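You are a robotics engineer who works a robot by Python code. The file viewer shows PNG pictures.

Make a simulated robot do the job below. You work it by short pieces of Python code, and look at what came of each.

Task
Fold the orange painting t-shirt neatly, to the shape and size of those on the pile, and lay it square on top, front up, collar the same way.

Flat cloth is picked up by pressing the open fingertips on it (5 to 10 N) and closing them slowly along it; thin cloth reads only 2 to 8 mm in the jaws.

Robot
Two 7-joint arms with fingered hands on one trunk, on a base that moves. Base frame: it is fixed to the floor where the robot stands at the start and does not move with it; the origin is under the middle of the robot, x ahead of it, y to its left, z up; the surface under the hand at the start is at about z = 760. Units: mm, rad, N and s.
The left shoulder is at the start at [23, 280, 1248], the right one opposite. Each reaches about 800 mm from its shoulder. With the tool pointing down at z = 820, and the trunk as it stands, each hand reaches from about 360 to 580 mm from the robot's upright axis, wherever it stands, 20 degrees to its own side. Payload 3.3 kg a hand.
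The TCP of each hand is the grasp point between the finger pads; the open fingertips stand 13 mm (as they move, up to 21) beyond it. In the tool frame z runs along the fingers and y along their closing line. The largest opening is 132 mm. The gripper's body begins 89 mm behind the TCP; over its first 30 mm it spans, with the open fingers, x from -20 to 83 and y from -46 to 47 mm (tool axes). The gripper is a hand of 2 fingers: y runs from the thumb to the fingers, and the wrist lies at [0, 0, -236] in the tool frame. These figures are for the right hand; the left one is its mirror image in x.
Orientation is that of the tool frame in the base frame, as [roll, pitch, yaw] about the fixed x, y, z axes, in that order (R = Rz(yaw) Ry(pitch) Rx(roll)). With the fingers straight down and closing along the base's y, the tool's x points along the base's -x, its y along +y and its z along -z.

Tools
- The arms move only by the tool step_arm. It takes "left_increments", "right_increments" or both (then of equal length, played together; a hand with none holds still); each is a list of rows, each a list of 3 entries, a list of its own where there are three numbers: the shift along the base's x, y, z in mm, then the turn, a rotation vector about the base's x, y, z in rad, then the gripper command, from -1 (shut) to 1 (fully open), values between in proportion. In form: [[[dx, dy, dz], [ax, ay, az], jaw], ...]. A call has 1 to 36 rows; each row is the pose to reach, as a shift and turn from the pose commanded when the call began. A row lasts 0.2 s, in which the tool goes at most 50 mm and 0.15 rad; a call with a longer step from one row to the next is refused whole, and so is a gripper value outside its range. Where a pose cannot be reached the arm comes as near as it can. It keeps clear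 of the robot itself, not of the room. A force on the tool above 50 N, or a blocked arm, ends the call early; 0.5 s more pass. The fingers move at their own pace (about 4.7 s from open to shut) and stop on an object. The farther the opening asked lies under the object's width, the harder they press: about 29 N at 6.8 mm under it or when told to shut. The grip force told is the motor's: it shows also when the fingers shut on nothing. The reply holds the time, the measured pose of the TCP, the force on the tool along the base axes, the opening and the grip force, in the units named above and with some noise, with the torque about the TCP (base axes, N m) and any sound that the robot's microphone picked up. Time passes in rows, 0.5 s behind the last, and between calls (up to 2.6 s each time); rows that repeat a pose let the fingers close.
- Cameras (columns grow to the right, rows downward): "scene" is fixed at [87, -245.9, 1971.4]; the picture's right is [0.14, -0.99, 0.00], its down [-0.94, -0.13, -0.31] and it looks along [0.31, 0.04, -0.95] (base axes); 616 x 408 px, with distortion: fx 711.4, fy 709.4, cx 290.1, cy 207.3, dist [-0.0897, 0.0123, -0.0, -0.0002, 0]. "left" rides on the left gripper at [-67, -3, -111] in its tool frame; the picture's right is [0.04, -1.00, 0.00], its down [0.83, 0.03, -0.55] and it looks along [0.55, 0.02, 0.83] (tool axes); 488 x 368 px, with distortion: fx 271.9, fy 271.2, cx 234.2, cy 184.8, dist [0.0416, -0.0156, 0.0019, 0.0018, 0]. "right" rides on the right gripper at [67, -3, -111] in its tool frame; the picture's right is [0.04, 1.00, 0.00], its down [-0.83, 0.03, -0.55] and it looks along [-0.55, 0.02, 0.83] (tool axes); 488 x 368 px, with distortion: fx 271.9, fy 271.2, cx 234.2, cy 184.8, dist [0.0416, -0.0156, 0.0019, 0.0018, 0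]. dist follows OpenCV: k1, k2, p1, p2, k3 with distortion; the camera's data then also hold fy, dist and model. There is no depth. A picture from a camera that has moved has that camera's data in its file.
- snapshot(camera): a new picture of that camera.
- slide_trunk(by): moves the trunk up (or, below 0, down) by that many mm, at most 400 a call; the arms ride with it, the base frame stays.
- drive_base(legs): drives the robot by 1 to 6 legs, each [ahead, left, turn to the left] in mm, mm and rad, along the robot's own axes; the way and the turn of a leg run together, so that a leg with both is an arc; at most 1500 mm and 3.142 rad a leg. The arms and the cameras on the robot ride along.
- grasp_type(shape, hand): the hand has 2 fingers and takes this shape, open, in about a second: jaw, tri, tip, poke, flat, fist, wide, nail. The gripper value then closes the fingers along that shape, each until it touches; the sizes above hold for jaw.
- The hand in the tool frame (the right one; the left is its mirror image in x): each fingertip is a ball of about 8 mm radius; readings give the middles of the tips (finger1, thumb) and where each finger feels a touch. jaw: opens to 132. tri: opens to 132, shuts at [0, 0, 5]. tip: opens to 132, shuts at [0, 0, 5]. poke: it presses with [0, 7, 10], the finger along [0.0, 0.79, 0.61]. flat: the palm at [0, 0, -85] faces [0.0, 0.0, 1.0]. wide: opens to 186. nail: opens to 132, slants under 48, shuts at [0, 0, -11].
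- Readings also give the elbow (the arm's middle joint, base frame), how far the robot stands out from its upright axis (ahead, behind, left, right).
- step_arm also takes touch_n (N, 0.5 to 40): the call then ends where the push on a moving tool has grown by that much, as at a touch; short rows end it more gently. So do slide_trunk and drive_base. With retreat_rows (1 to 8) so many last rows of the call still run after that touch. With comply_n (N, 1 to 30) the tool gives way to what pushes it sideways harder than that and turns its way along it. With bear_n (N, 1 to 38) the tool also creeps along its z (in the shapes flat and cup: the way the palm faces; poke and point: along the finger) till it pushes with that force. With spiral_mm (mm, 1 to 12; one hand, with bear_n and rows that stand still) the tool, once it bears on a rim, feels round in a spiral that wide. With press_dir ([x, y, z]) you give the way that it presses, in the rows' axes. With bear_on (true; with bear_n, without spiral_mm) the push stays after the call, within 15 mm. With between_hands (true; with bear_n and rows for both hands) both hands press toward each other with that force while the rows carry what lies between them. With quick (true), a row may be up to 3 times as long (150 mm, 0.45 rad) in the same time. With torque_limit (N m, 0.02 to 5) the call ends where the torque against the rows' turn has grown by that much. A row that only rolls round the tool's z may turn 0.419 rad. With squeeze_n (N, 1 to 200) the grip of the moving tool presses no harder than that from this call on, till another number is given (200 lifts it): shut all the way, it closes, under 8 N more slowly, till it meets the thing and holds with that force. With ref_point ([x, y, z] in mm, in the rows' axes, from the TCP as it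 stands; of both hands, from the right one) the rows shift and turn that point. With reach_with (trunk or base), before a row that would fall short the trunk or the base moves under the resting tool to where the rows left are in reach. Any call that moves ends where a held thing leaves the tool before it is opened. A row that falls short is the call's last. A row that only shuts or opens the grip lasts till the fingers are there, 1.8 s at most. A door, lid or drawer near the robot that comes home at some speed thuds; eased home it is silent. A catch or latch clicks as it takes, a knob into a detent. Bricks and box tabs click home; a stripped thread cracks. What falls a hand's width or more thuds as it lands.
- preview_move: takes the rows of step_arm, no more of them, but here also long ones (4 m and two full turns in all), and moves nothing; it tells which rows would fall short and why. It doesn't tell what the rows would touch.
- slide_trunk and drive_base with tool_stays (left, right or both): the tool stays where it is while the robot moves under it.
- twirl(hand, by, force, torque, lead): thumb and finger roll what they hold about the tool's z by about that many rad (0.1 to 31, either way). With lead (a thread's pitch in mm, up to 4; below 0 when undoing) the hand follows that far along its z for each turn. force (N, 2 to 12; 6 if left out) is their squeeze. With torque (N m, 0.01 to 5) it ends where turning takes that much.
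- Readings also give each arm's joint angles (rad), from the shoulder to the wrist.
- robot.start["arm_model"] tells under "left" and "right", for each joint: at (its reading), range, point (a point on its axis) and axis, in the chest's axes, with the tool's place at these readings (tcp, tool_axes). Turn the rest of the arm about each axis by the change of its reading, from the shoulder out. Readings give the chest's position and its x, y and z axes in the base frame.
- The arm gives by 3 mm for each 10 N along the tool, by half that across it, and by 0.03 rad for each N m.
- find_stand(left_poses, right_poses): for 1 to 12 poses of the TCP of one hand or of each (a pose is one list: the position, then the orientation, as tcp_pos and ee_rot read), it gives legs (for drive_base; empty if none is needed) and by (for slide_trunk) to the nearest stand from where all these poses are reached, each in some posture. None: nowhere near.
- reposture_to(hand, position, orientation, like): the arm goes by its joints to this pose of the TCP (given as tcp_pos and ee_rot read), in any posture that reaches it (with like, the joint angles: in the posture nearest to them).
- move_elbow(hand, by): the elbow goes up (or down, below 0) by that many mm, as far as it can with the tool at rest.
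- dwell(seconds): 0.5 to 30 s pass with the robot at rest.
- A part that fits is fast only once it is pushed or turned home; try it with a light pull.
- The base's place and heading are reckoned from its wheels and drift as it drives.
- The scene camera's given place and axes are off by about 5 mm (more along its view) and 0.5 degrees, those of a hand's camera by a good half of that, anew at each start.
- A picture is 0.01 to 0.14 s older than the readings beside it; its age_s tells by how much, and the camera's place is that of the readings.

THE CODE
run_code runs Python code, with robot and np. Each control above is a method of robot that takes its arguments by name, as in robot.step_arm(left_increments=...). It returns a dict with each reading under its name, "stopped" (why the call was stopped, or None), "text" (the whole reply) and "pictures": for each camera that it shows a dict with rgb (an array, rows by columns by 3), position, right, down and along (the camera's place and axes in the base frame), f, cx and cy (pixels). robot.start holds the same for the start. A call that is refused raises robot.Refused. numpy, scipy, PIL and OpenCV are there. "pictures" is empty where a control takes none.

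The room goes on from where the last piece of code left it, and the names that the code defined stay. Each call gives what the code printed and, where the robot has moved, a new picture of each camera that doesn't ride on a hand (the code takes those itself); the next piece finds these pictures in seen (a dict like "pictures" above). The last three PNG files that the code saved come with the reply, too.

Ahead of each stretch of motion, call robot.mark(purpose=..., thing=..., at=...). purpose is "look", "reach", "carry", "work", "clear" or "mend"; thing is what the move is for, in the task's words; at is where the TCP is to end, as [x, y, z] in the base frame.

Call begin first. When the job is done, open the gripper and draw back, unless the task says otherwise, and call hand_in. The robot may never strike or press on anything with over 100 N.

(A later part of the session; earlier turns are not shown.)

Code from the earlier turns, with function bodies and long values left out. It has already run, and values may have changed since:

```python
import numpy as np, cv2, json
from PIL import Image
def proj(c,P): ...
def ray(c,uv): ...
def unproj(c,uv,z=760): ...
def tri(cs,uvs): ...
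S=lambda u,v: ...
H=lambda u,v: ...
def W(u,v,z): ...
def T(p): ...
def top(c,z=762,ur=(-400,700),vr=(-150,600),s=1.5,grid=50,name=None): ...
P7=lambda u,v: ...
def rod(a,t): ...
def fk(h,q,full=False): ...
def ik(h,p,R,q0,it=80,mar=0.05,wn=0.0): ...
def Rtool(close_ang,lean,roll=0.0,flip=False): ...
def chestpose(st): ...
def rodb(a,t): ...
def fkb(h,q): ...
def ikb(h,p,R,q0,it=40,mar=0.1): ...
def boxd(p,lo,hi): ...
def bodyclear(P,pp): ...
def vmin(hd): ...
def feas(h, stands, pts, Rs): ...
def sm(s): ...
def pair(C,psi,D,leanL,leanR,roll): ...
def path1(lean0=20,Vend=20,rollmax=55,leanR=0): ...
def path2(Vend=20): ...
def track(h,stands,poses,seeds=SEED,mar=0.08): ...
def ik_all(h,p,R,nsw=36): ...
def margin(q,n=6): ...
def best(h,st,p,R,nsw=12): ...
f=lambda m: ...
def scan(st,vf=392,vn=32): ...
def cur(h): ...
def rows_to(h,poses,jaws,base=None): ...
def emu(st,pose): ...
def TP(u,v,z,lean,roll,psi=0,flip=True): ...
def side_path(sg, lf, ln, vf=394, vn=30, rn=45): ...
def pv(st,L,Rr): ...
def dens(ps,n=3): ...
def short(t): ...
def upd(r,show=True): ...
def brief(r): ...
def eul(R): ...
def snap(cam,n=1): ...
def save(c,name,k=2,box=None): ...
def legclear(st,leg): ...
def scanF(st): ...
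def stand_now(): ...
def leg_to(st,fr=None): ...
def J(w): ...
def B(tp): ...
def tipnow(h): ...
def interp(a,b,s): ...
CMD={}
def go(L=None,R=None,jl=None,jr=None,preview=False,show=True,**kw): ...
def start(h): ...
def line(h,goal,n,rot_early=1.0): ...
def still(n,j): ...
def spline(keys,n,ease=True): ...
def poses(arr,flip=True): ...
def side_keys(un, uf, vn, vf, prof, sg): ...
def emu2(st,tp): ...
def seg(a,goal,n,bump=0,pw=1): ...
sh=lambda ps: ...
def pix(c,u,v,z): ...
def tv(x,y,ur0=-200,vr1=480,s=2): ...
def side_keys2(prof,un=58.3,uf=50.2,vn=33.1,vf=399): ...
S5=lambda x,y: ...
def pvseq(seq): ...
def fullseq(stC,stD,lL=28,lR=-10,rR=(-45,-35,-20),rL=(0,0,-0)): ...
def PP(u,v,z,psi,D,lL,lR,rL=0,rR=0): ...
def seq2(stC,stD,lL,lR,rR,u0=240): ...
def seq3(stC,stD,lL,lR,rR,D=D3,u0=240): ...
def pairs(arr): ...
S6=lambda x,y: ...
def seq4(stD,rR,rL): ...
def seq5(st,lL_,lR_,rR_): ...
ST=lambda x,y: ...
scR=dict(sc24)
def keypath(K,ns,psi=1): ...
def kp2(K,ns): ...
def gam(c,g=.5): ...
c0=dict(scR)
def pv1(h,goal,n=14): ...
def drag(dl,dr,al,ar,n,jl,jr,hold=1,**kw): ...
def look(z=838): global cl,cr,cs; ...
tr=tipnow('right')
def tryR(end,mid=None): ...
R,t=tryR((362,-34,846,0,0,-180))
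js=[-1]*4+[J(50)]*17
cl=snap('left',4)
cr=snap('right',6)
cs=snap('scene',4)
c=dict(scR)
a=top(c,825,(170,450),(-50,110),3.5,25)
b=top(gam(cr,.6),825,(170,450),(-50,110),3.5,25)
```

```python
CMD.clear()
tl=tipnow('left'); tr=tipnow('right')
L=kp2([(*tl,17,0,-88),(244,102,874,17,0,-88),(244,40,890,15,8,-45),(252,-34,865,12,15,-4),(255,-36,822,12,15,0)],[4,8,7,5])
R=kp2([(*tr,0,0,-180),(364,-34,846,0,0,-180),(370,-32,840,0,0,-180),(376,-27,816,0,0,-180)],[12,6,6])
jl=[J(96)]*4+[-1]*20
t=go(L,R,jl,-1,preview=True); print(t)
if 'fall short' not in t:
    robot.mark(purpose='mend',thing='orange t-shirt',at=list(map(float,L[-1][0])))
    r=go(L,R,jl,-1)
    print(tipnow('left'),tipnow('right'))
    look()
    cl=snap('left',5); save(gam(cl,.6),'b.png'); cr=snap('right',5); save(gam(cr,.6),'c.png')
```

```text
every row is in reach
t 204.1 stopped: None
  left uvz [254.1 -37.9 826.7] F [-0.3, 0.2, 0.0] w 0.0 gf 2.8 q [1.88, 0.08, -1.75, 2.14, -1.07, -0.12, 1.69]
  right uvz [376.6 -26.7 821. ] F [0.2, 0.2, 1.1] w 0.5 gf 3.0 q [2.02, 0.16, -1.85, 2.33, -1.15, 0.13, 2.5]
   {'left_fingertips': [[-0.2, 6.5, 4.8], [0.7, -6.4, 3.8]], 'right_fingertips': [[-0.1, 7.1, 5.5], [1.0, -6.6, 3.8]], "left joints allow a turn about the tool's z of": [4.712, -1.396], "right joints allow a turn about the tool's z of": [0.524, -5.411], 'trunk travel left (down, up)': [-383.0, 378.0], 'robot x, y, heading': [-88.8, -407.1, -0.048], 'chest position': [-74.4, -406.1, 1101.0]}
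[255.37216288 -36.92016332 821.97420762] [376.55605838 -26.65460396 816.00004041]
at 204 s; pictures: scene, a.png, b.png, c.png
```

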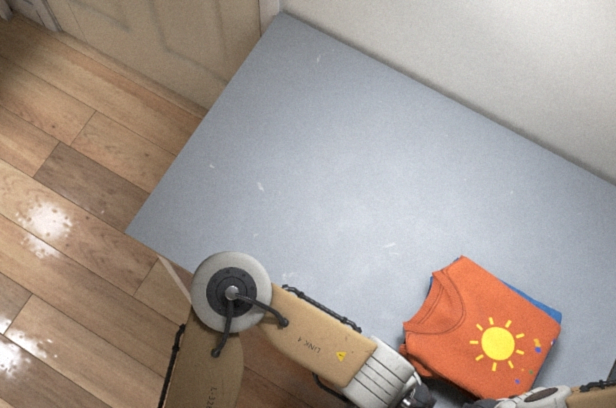

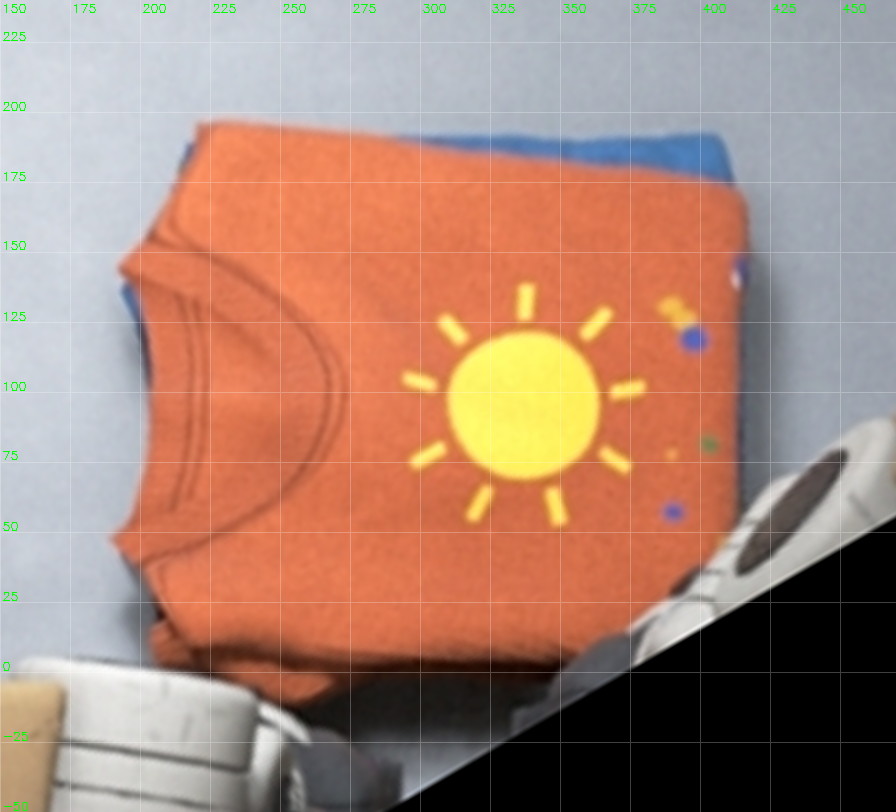

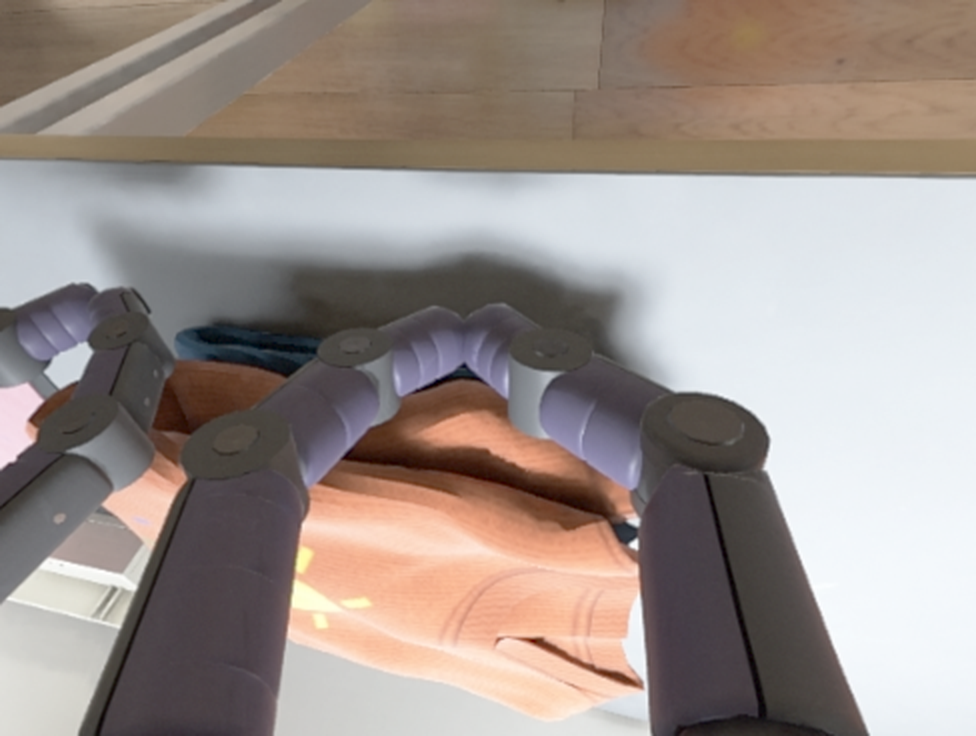

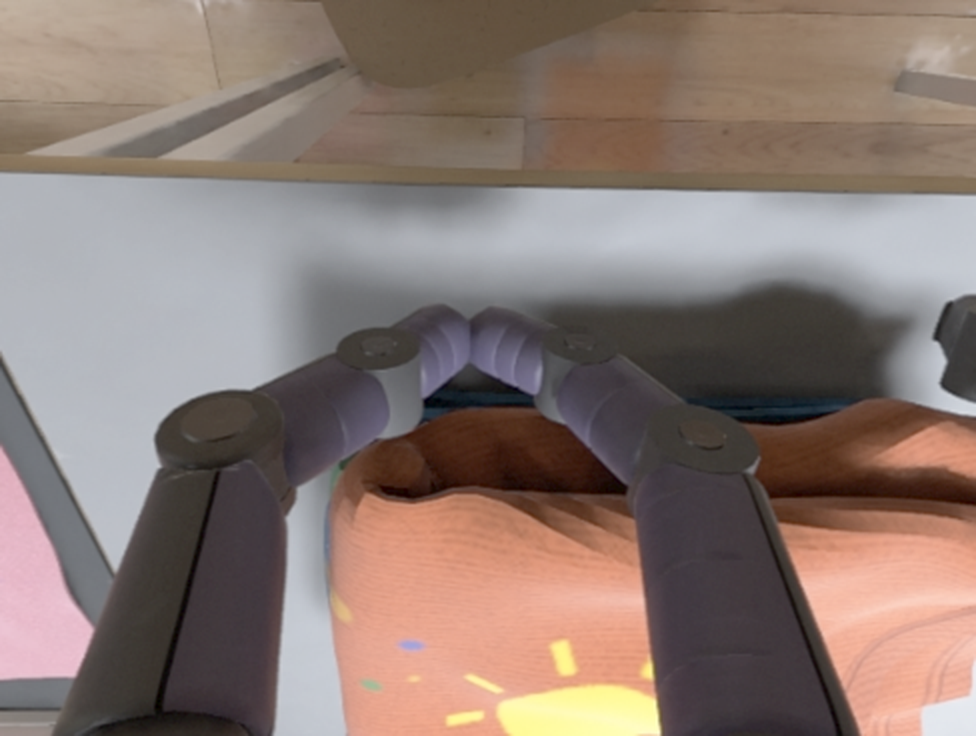

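```python
L=kp2([(255,-36,822,12,15,0),(255,-20,819,12,15,0),(255,-9,820,12,15,0)],[4,5])
R=kp2([(376,-27,816,0,0,-180),(376,-9,817,0,0,-180),(377,6,822,0,0,-178)],[4,5])
t=go(L,R,-1,-1,preview=True); print(t)
if 'fall short' not in t:
    robot.mark(purpose='mend',thing='orange t-shirt',at=list(map(float,R[-1][0])))
    r=go(L,R,-1,-1)
    print(tipnow('left'),tipnow('right'))
    look()
    cl=snap('left',5); save(gam(cl,.6),'b.png'); cr=snap('right',5); save(gam(cr,.6),'c.png')
```

```text
every row is in reach
t 206.4 stopped: None
  left uvz [254.9 -10.6 824.7] F [-0.4, 0.2, -0.1] w 0.0 gf 29.3 q [1.87, 0.07, -1.76, 2.02, -1.06, -0.08, 1.58]
  right uvz [377.9   6.7 827. ] F [-0.3, 0.1, 1.0] w 0.0 gf 29.2 q [2.04, 0.24, -1.88, 2.25, -1.17, 0.17, 2.3]
   {'left_fingertips': [[0.0, 6.7, 3.8], [-0.1, -3.4, 3.2]], 'right_fingertips': [[-0.1, 5.9, 5.1], [-0.1, -2.7, 2.6]], "left joints allow a turn about the tool's z of": [4.712, -1.396], "right joints allow a turn about the tool's z of": [0.698, -5.236], 'trunk travel left (down, up)': [-383.0, 378.0], 'robot x, y, heading': [-88.8, -407.1, -0.048], 'chest position': [-74.3, -406.2, 1101.0]}
[256.22341843  -9.64820579 819.97222229] [377.86857914   6.6951937  822.00009477]
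at 207 s; pictures: scene, a.png, b.png, c.png
```

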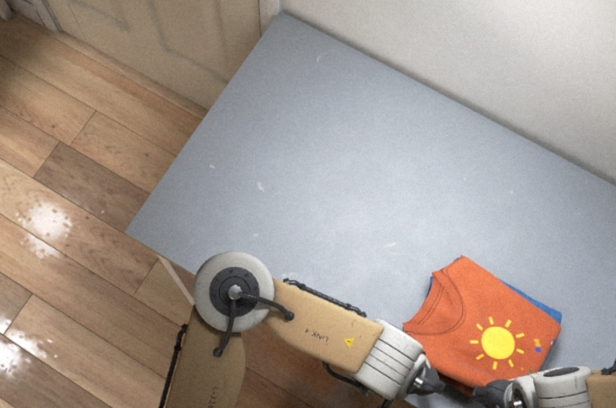

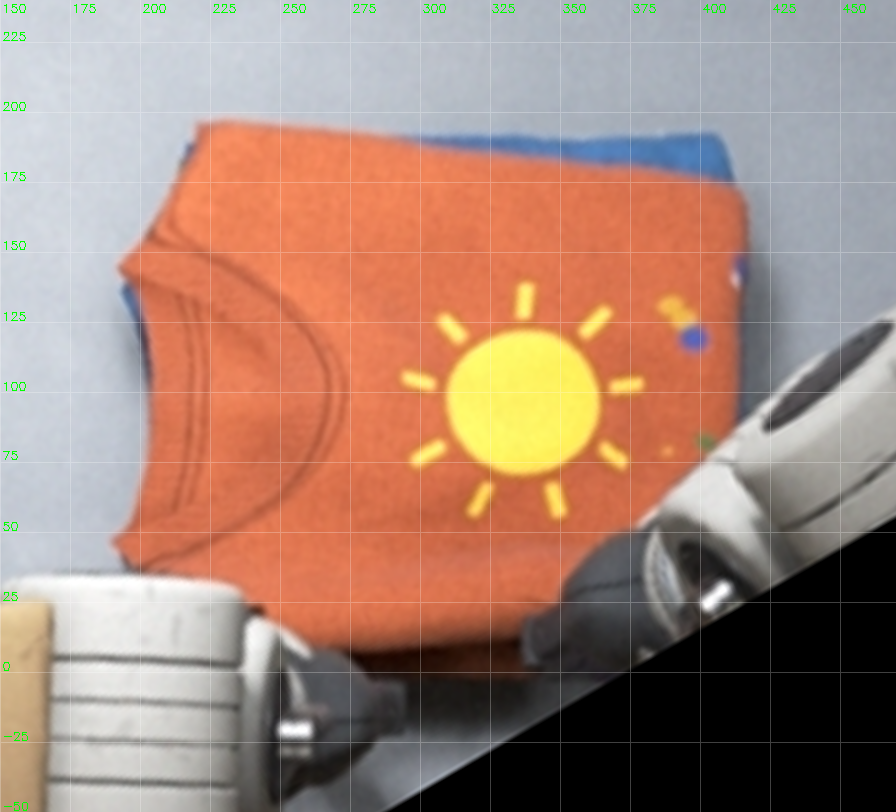

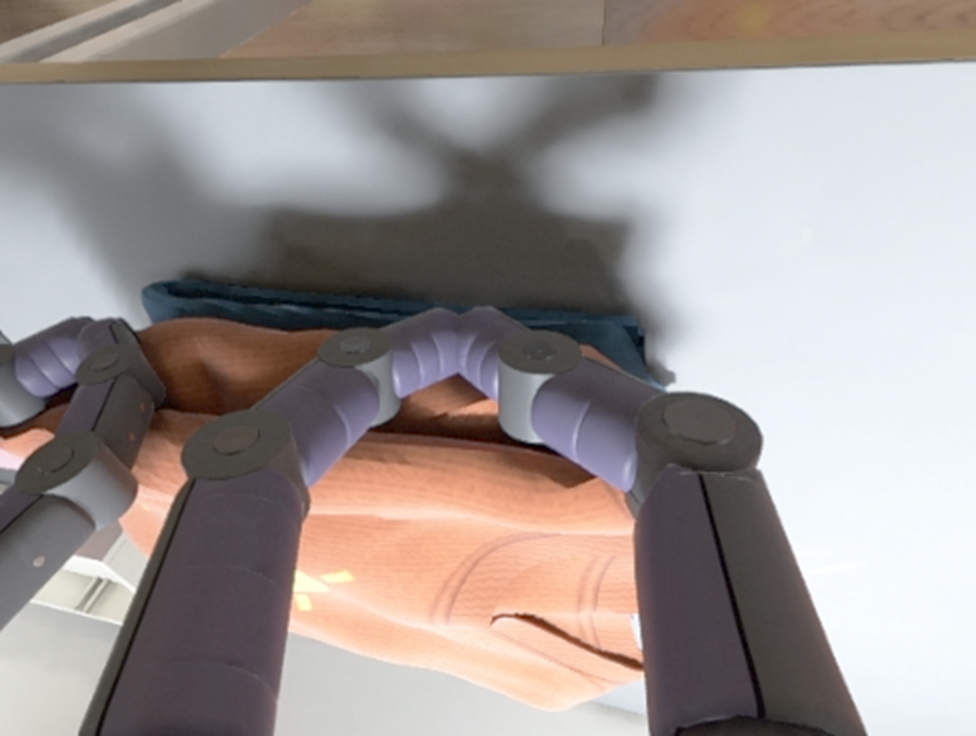

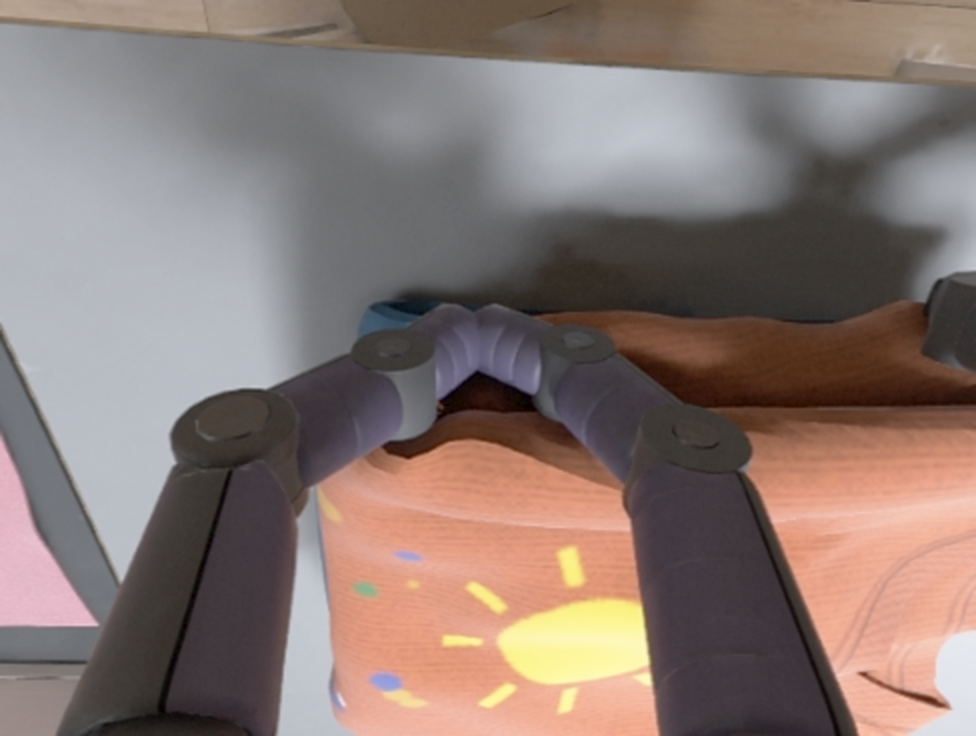

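```python
R=kp2([(377,6,822,0,0,-178),(378,-12,832,0,0,-178),(380,-8,872,0,0,-178),(385,110,878,0,0,-180),(386,134,860,0,0,-182),(386,135,844,0,0,-182),(386,135,838.3,0,0,-182)],[3,3,6,3,2,4])
t=go(None,R,None,-1,preview=True); print(t)
if 'fall short' not in t:
    robot.mark(purpose='mend',thing='orange t-shirt',at=list(map(float,R[-1][0])))
    r=go(None,R,None,-1)
    print(tipnow('left'),tipnow('right'))
    look()
```

```text
every row is in reach
t 211.1 stopped: None
  left uvz [254.8 -10.8 824.5] F [-0.3, 0.2, -0.1] w 0.0 gf 29.7 q [1.86, 0.07, -1.76, 2.02, -1.06, -0.08, 1.58]
  right uvz [386.8 135.8 844.1] F [-0.3, -0.4, 3.7] w 0.0 gf 28.3 q [2.07, 0.34, -2.02, 1.78, -1.2, 0.33, 1.79]
   {'left_fingertips': [[0.0, 6.7, 3.8], [-0.1, -3.4, 3.2]], 'right_fingertips': [[0.0, 5.8, 3.9], [-0.1, -2.7, 2.6]], "right joints allow a turn about the tool's z of": [1.222, -4.887], 'trunk travel left (down, up)': [-383.0, 378.0], 'robot x, y, heading': [-88.8, -407.1, -0.048], 'chest position': [-74.1, -406.5, 1101.1]}
[256.07807785  -9.80869556 819.77420762] [386.85159244 135.85580619 839.10009477]
at 211 s; pictures: scene, b.png, c.png, a.png
```

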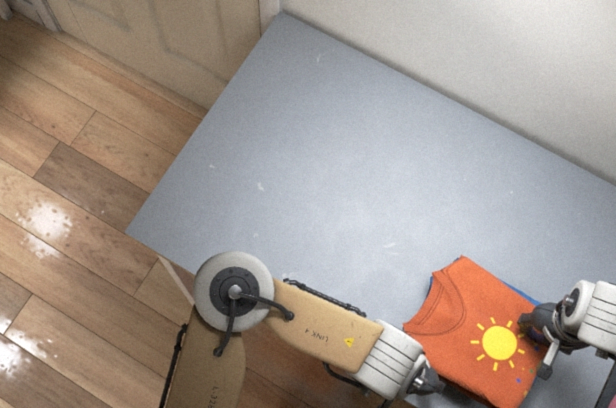

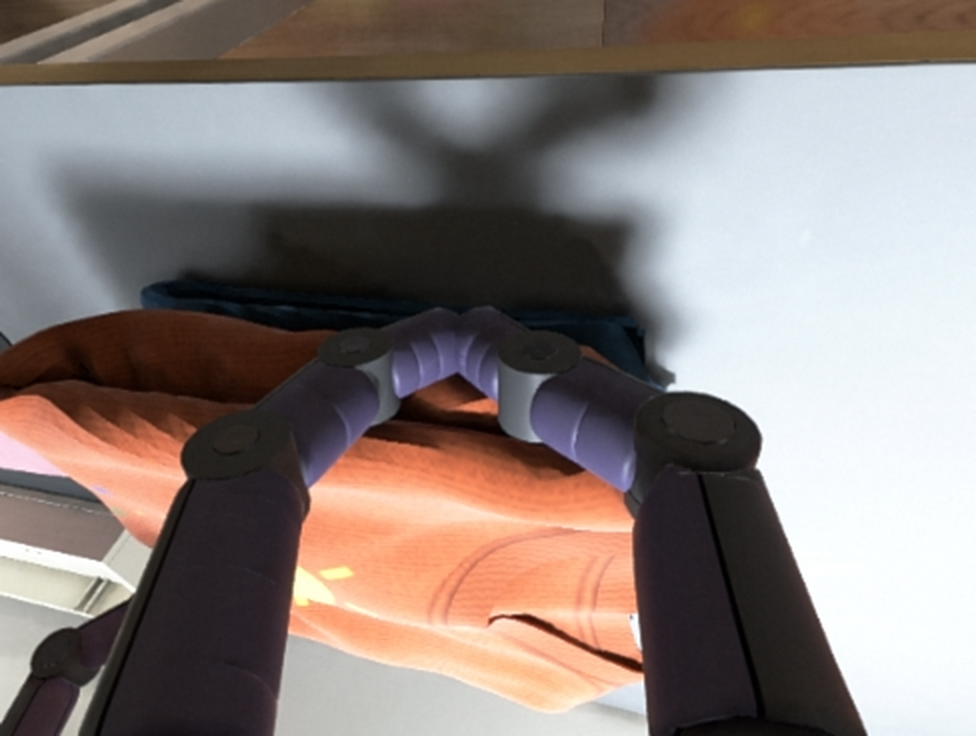

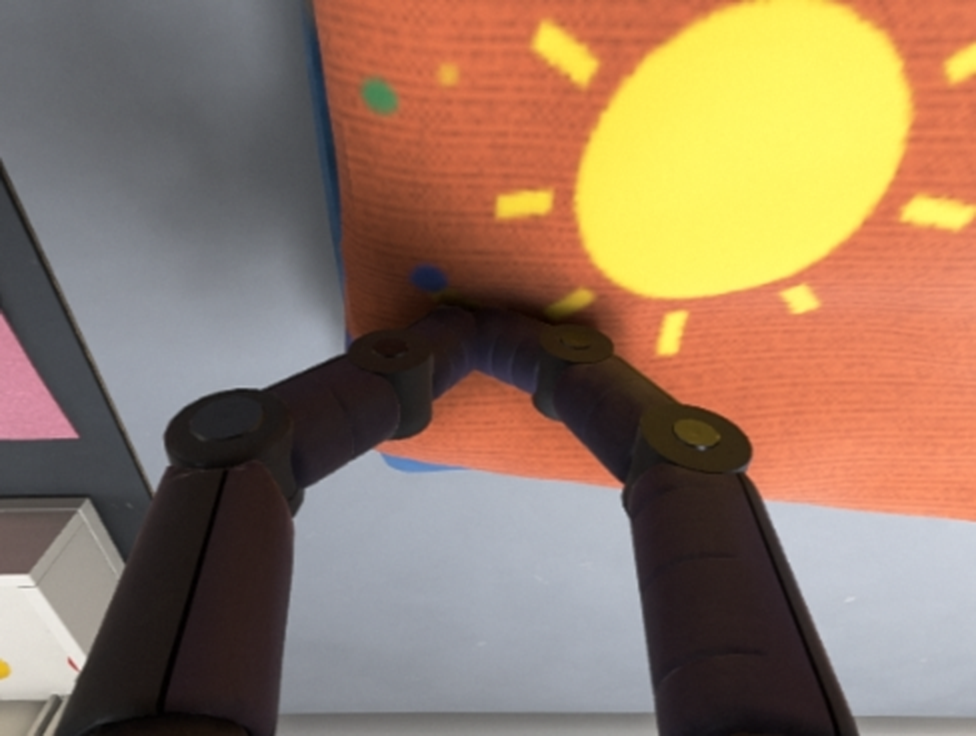

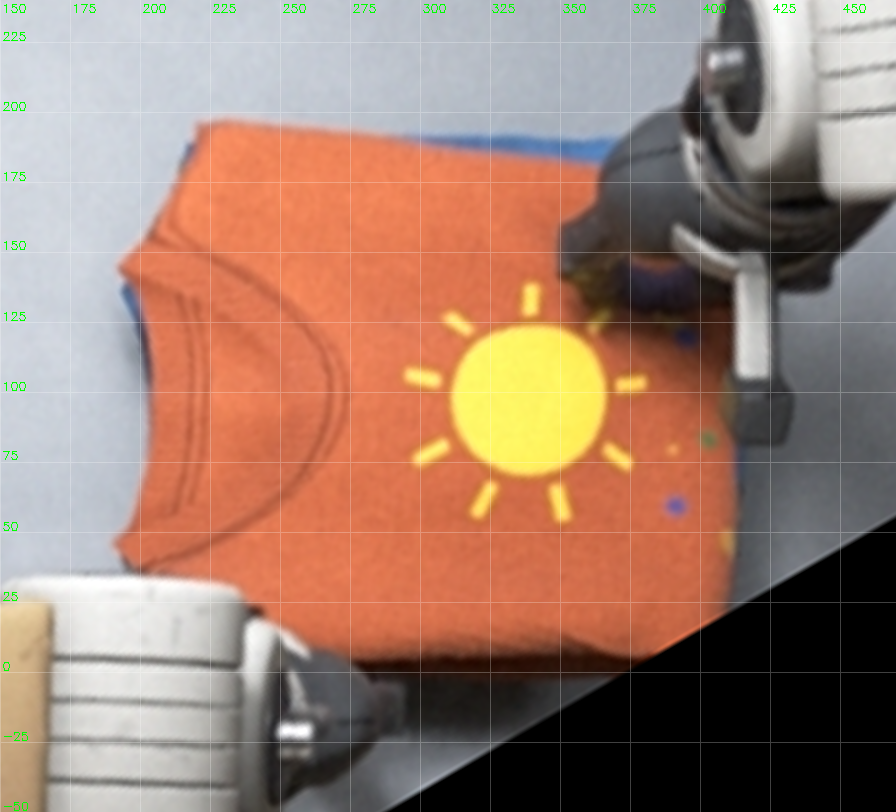

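```python
robot.mark(purpose='mend',thing='orange t-shirt',at=list(map(float,W(388,156,844))))
r=drag((0,6,1),(1,20,-0.5),0,3,8,-1,-1,hold=0)
look()
```

```text
t 212.9 stopped: None
  left uvz [255.   -5.5 825.6] F [-0.4, 0.1, -0.1] w 0.0 gf 29.4 q [1.87, 0.07, -1.76, 2.0, -1.06, -0.07, 1.56]
  right uvz [387.3 154.7 843.2] F [-2.1, 0.9, 4.4] w 0.0 gf 28.7 q [2.06, 0.34, -2.05, 1.69, -1.19, 0.36, 1.66]
   {'left_fingertips': [[0.0, 6.7, 3.8], [-0.1, -3.4, 3.2]], 'right_fingertips': [[0.0, 5.8, 3.9], [-0.1, -2.7, 2.6]], "left joints allow a turn about the tool's z of": [4.712, -1.396], "right joints allow a turn about the tool's z of": [1.396, -4.887], 'trunk travel left (down, up)': [-383.0, 378.0], 'robot x, y, heading': [-88.8, -407.1, -0.048], 'chest position': [-74.3, -406.3, 1101.1]}
tips [256.3  -4.5 820.9] [387.3 154.7 838.2] None None
at 213 s; pictures: scene, b.png, c.png, a.png
```

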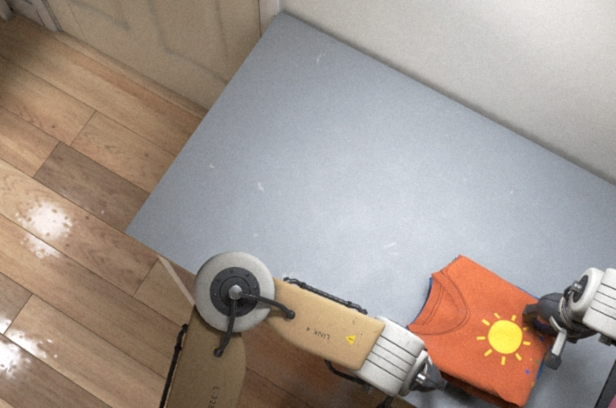

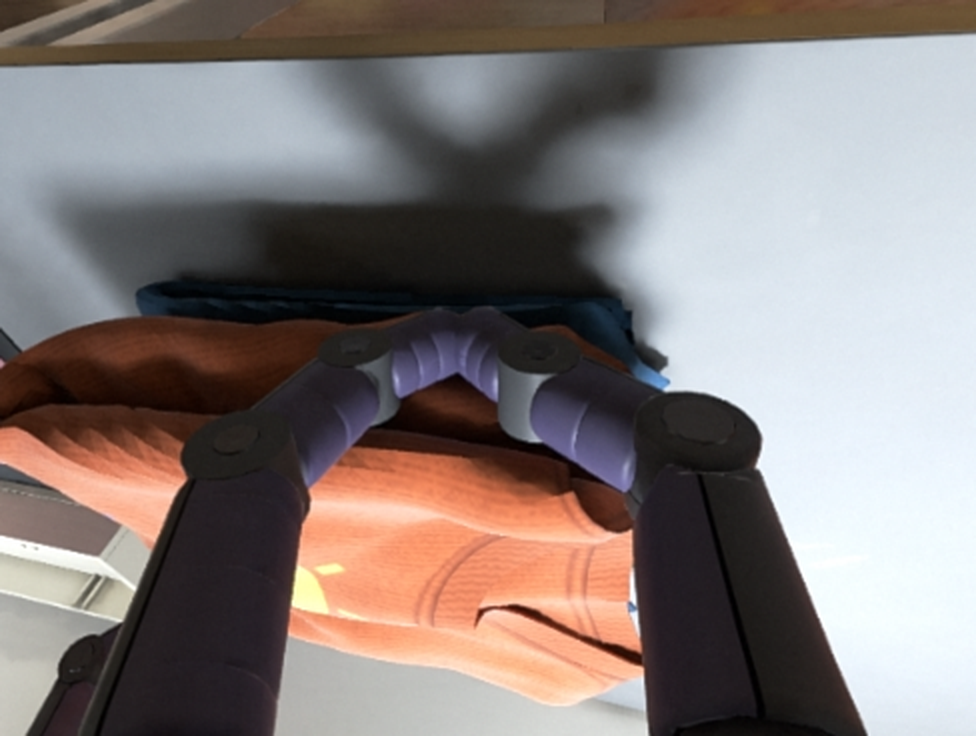

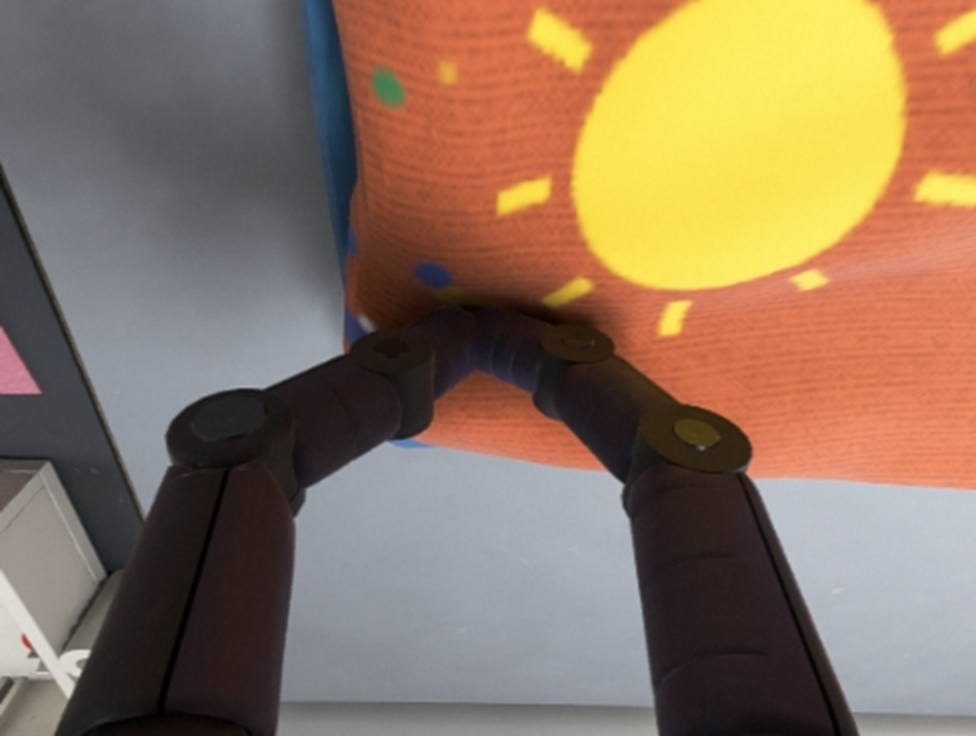

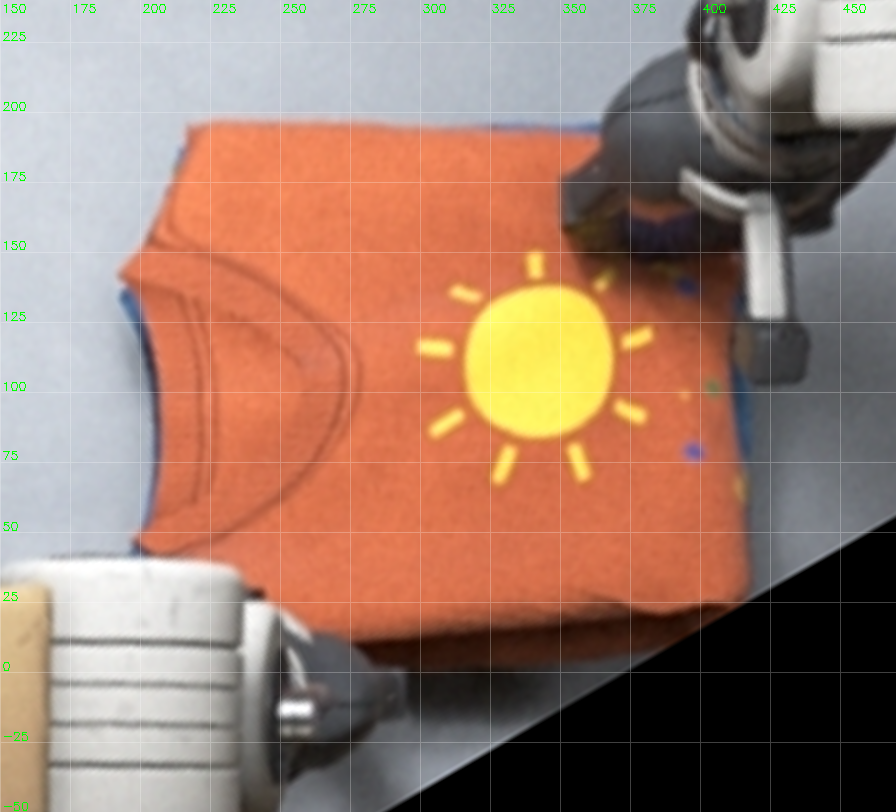

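```python
CMD.clear()
tr=tipnow('right')
R=kp2([(*tr,0,0,-179),(387,153,858,0,0,-179),(392,135,876,0,0,-177)],[4,6])
js=[-1]*3+[J(46)]*7
t=go(None,R,None,js,preview=True); print(t)
if 'fall short' not in t:
    robot.mark(purpose='mend',thing='orange t-shirt',at=list(map(float,R[-1][0])))
    r=go(None,R,None,js)
    look()
    cl=snap('left',5); save(gam(cl,.6),'b.png'); cr=snap('right',5); save(gam(cr,.8),'c.png')
```

```text
every row is in reach
t 215.4 stopped: None
  left uvz [254.8  -4.7 825.2] F [-0.3, 0.2, -0.1] w 0.0 gf 29.0 q [1.86, 0.07, -1.76, 1.99, -1.06, -0.07, 1.56]
  right uvz [392.9 136.2 880.5] F [0.1, 0.0, 0.8] w 46.5 gf 0.1 q [2.17, 0.36, -2.02, 1.8, -1.22, 0.42, 1.7]
   {'left_fingertips': [[0.0, 6.7, 3.8], [-0.1, -3.4, 3.2]], 'right_fingertips': [[-0.7, 31.2, 5.1], [0.2, -30.9, 5.1]], "right joints allow a turn about the tool's z of": [1.222, -4.887], 'trunk travel left (down, up)': [-383.0, 378.0], 'robot x, y, heading': [-88.8, -407.1, -0.048], 'chest position': [-74.0, -406.6, 1101.5]}
at 215 s; pictures: scene, a.png, b.png, c.png
```

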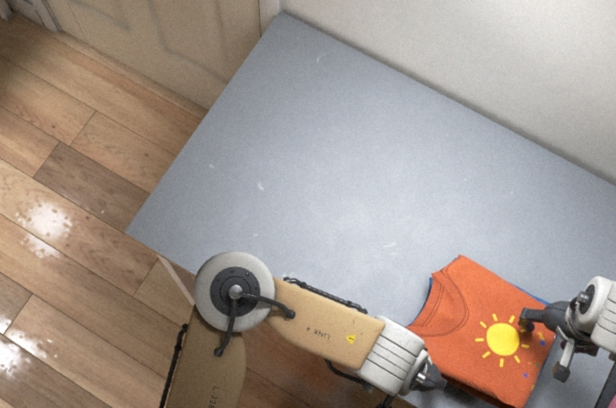

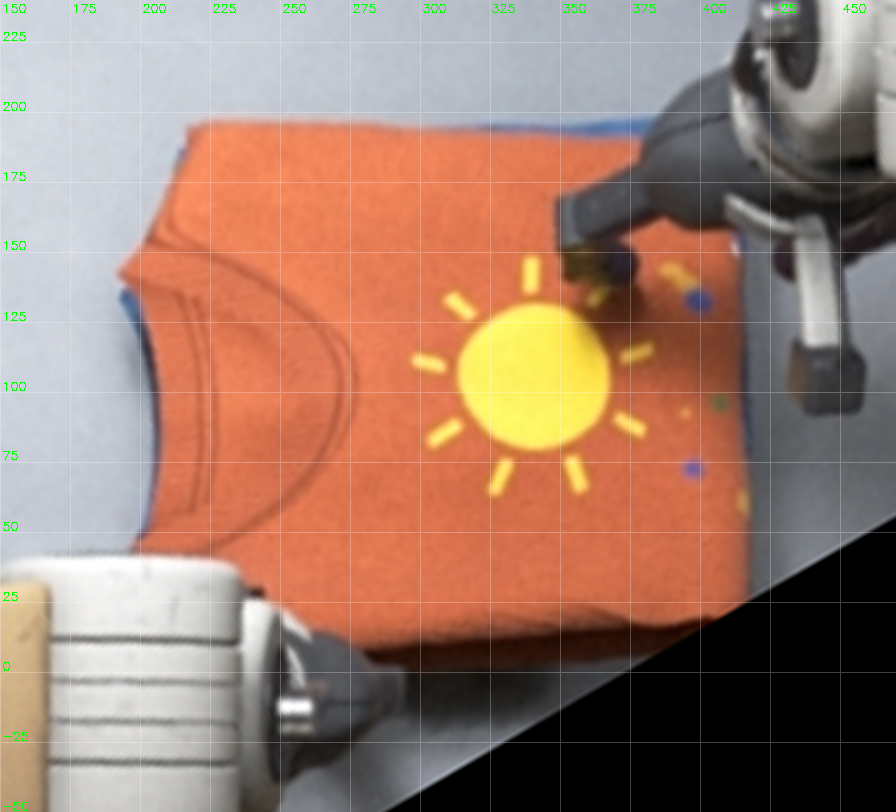

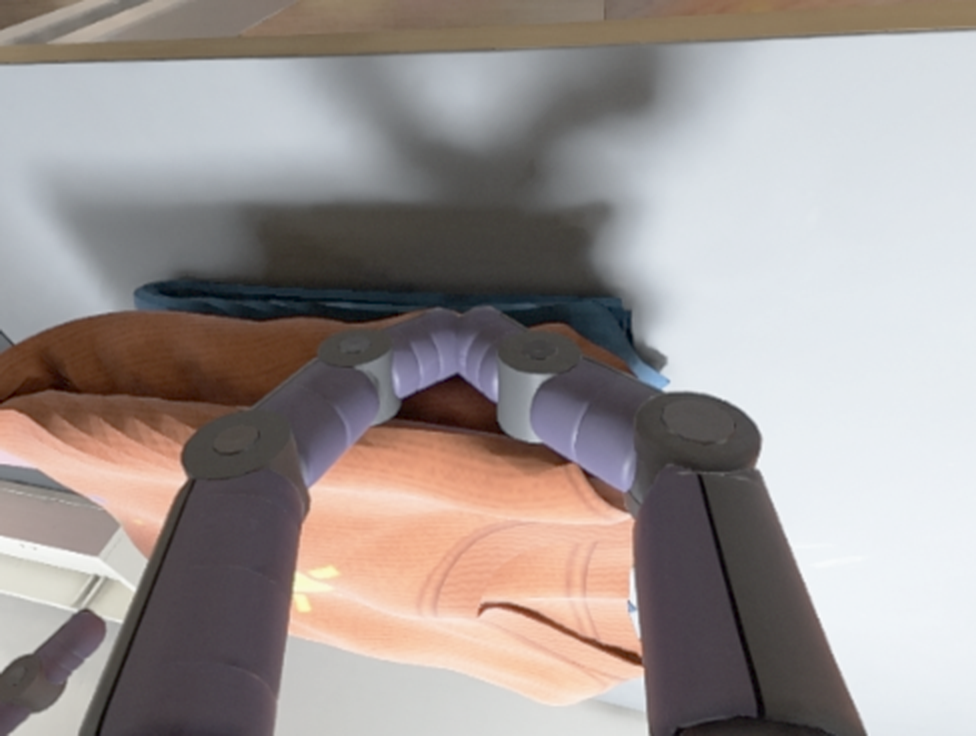

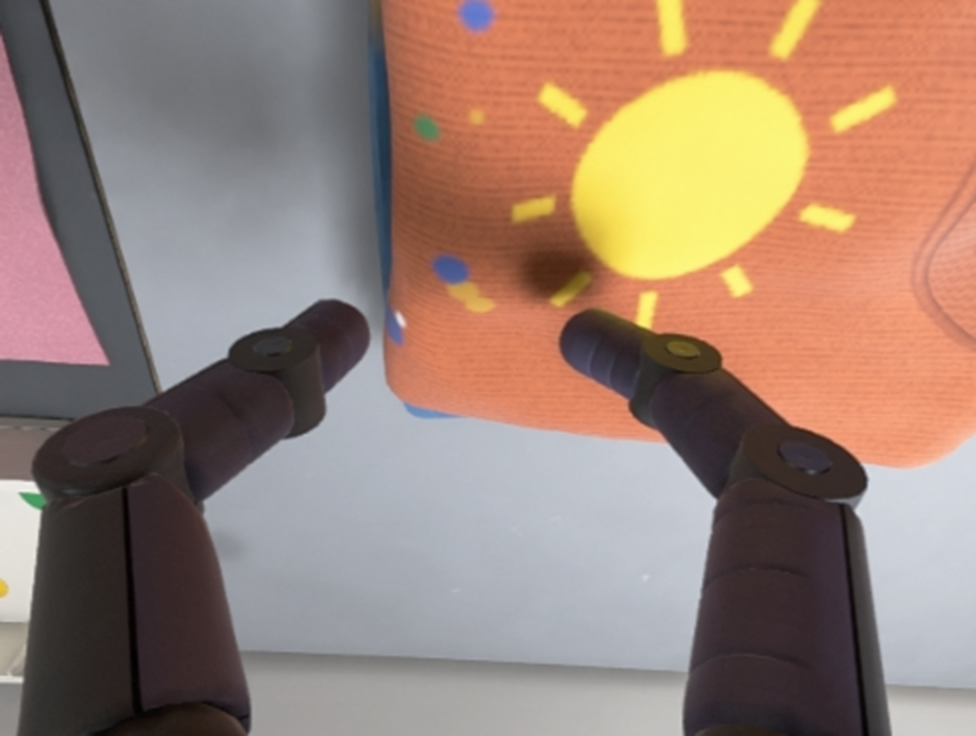

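```python
def up(c,pts,z): return np.array([T(p) for p in unproj(c,[H(*p) for p in pts],z)]).round(1)
print('pile bottom near edge (left cam)',up(cl,[(140,290),(170,281),(400,289),(620,297)],764))
cs=snap('scene',6); c=dict(scR); c['rgb']=cs['rgb']
a=top(c0,811,(170,450),(130,230),3.5,25); b=top(c,811,(170,450),(130,230),3.5,25)
c0g=gam(c0,.5); cg=gam(c,.5)
a2=top(c0g,815,(170,450),(-30,60),3.5,25); b2=top(cg,815,(170,450),(-30,60),3.5,25)
Image.fromarray(np.vstack([a,b,a2,b2])).save('a.png')
Image.fromarray(np.vstack([top(gam(cl,.5),z,(170,450),(-30,60),3.5,25) for z in(764,815,840)])).save('b.png')
```

```text
pile bottom near edge (left cam) [[424.4  41.2 764. ]
 [405.1  34.5 764. ]
 [299.7  28.5 764. ]
 [220.3  24.4 764. ]]
at 215 s; pictures: a.png, b.png
```

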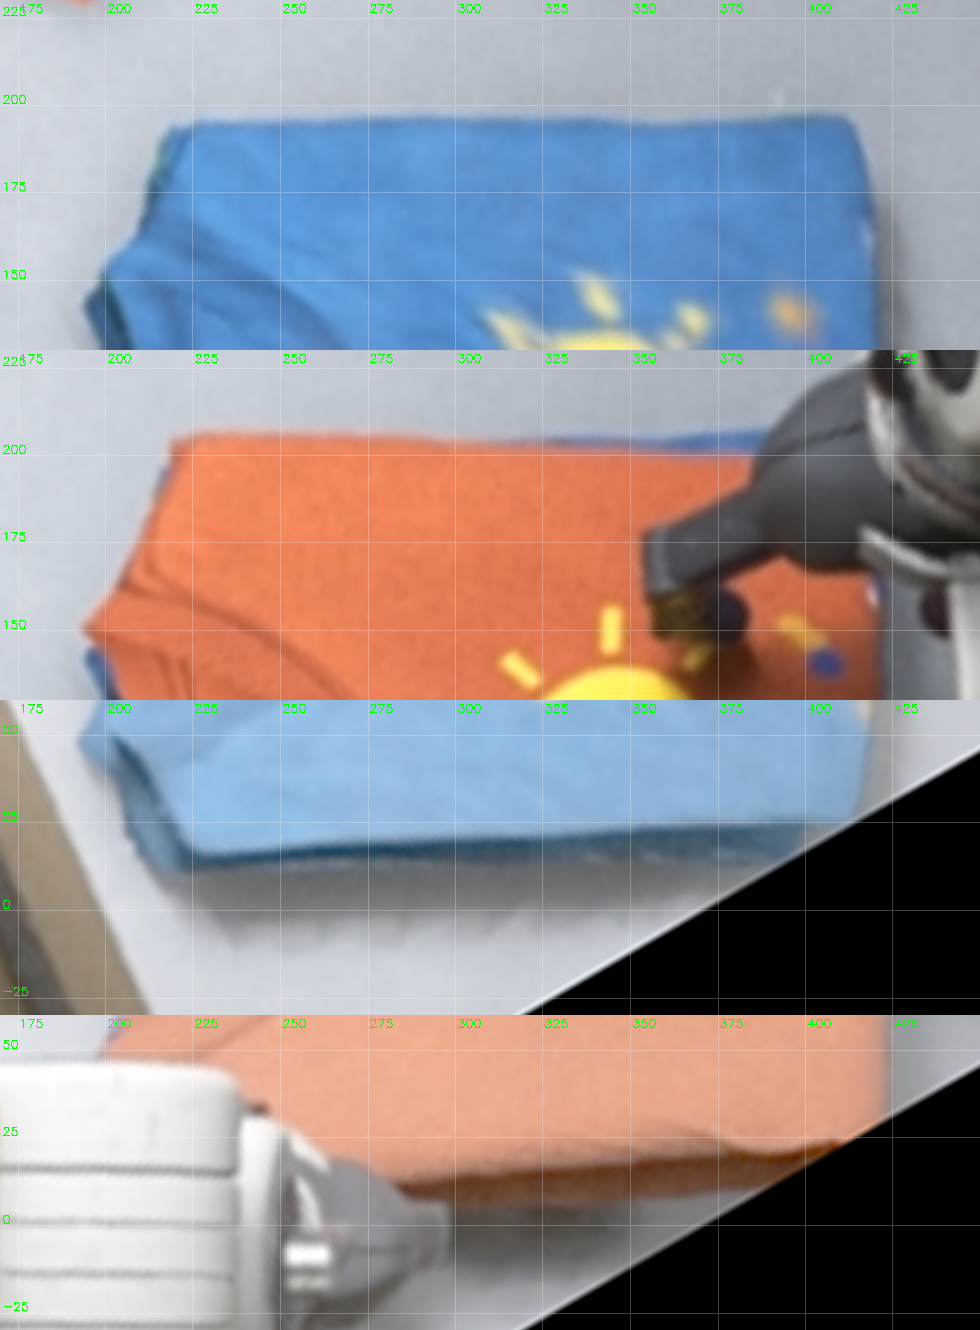

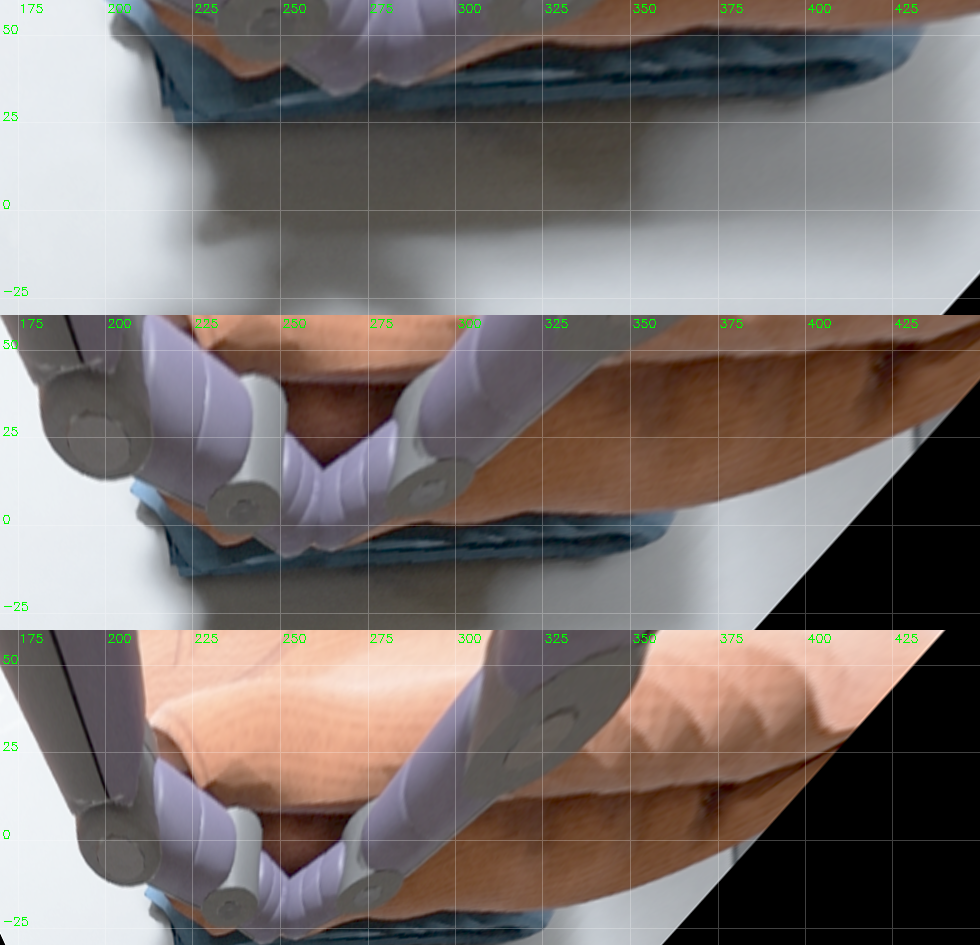

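```python
tr=tipnow('right')
R=kp2([(*tr,0,0,-177),(409,140,856,0,5,-178),(410,140,842,0,5,-178),(410,140,836.3,0,5,-178)],[4,2,3])
t=go(None,R,None,J(36),preview=True); print(t)
if 'fall short' not in t:
    robot.mark(purpose='mend',thing='orange t-shirt',at=list(map(float,R[-1][0])))
    r=go(None,R,None,J(36))
    print(tipnow('right'))
    cr=snap('right',3); save(gam(cr,.7),'c.png'); cl=snap('left',3); save(gam(cl,.7),'b.png')
```

```text
every row is in reach
t 217.5 stopped: None
  left uvz [255.   -4.9 825.2] F [-0.4, 0.1, -0.1] w 0.0 gf 28.9 q [1.86, 0.07, -1.76, 1.99, -1.06, -0.07, 1.56]
  right uvz [410.6 141.2 842. ] F [-0.1, -0.1, 4.1] w 35.8 gf 0.0 q [2.08, 0.51, -2.04, 1.89, -1.14, 0.27, 1.68]
   {'left_fingertips': [[0.0, 6.7, 3.8], [-0.1, -3.4, 3.2]], 'right_fingertips': [[-0.3, 26.2, 4.3], [0.2, -26.3, 5.2]], "right joints allow a turn about the tool's z of": [1.396, -4.712], 'trunk travel left (down, up)': [-383.0, 378.0], 'robot x, y, heading': [-88.8, -407.1, -0.048], 'chest position': [-74.3, -406.7, 1101.6]}
[410.19603578 141.22908093 837.01758123]
at 218 s; pictures: scene, c.png, b.png
```

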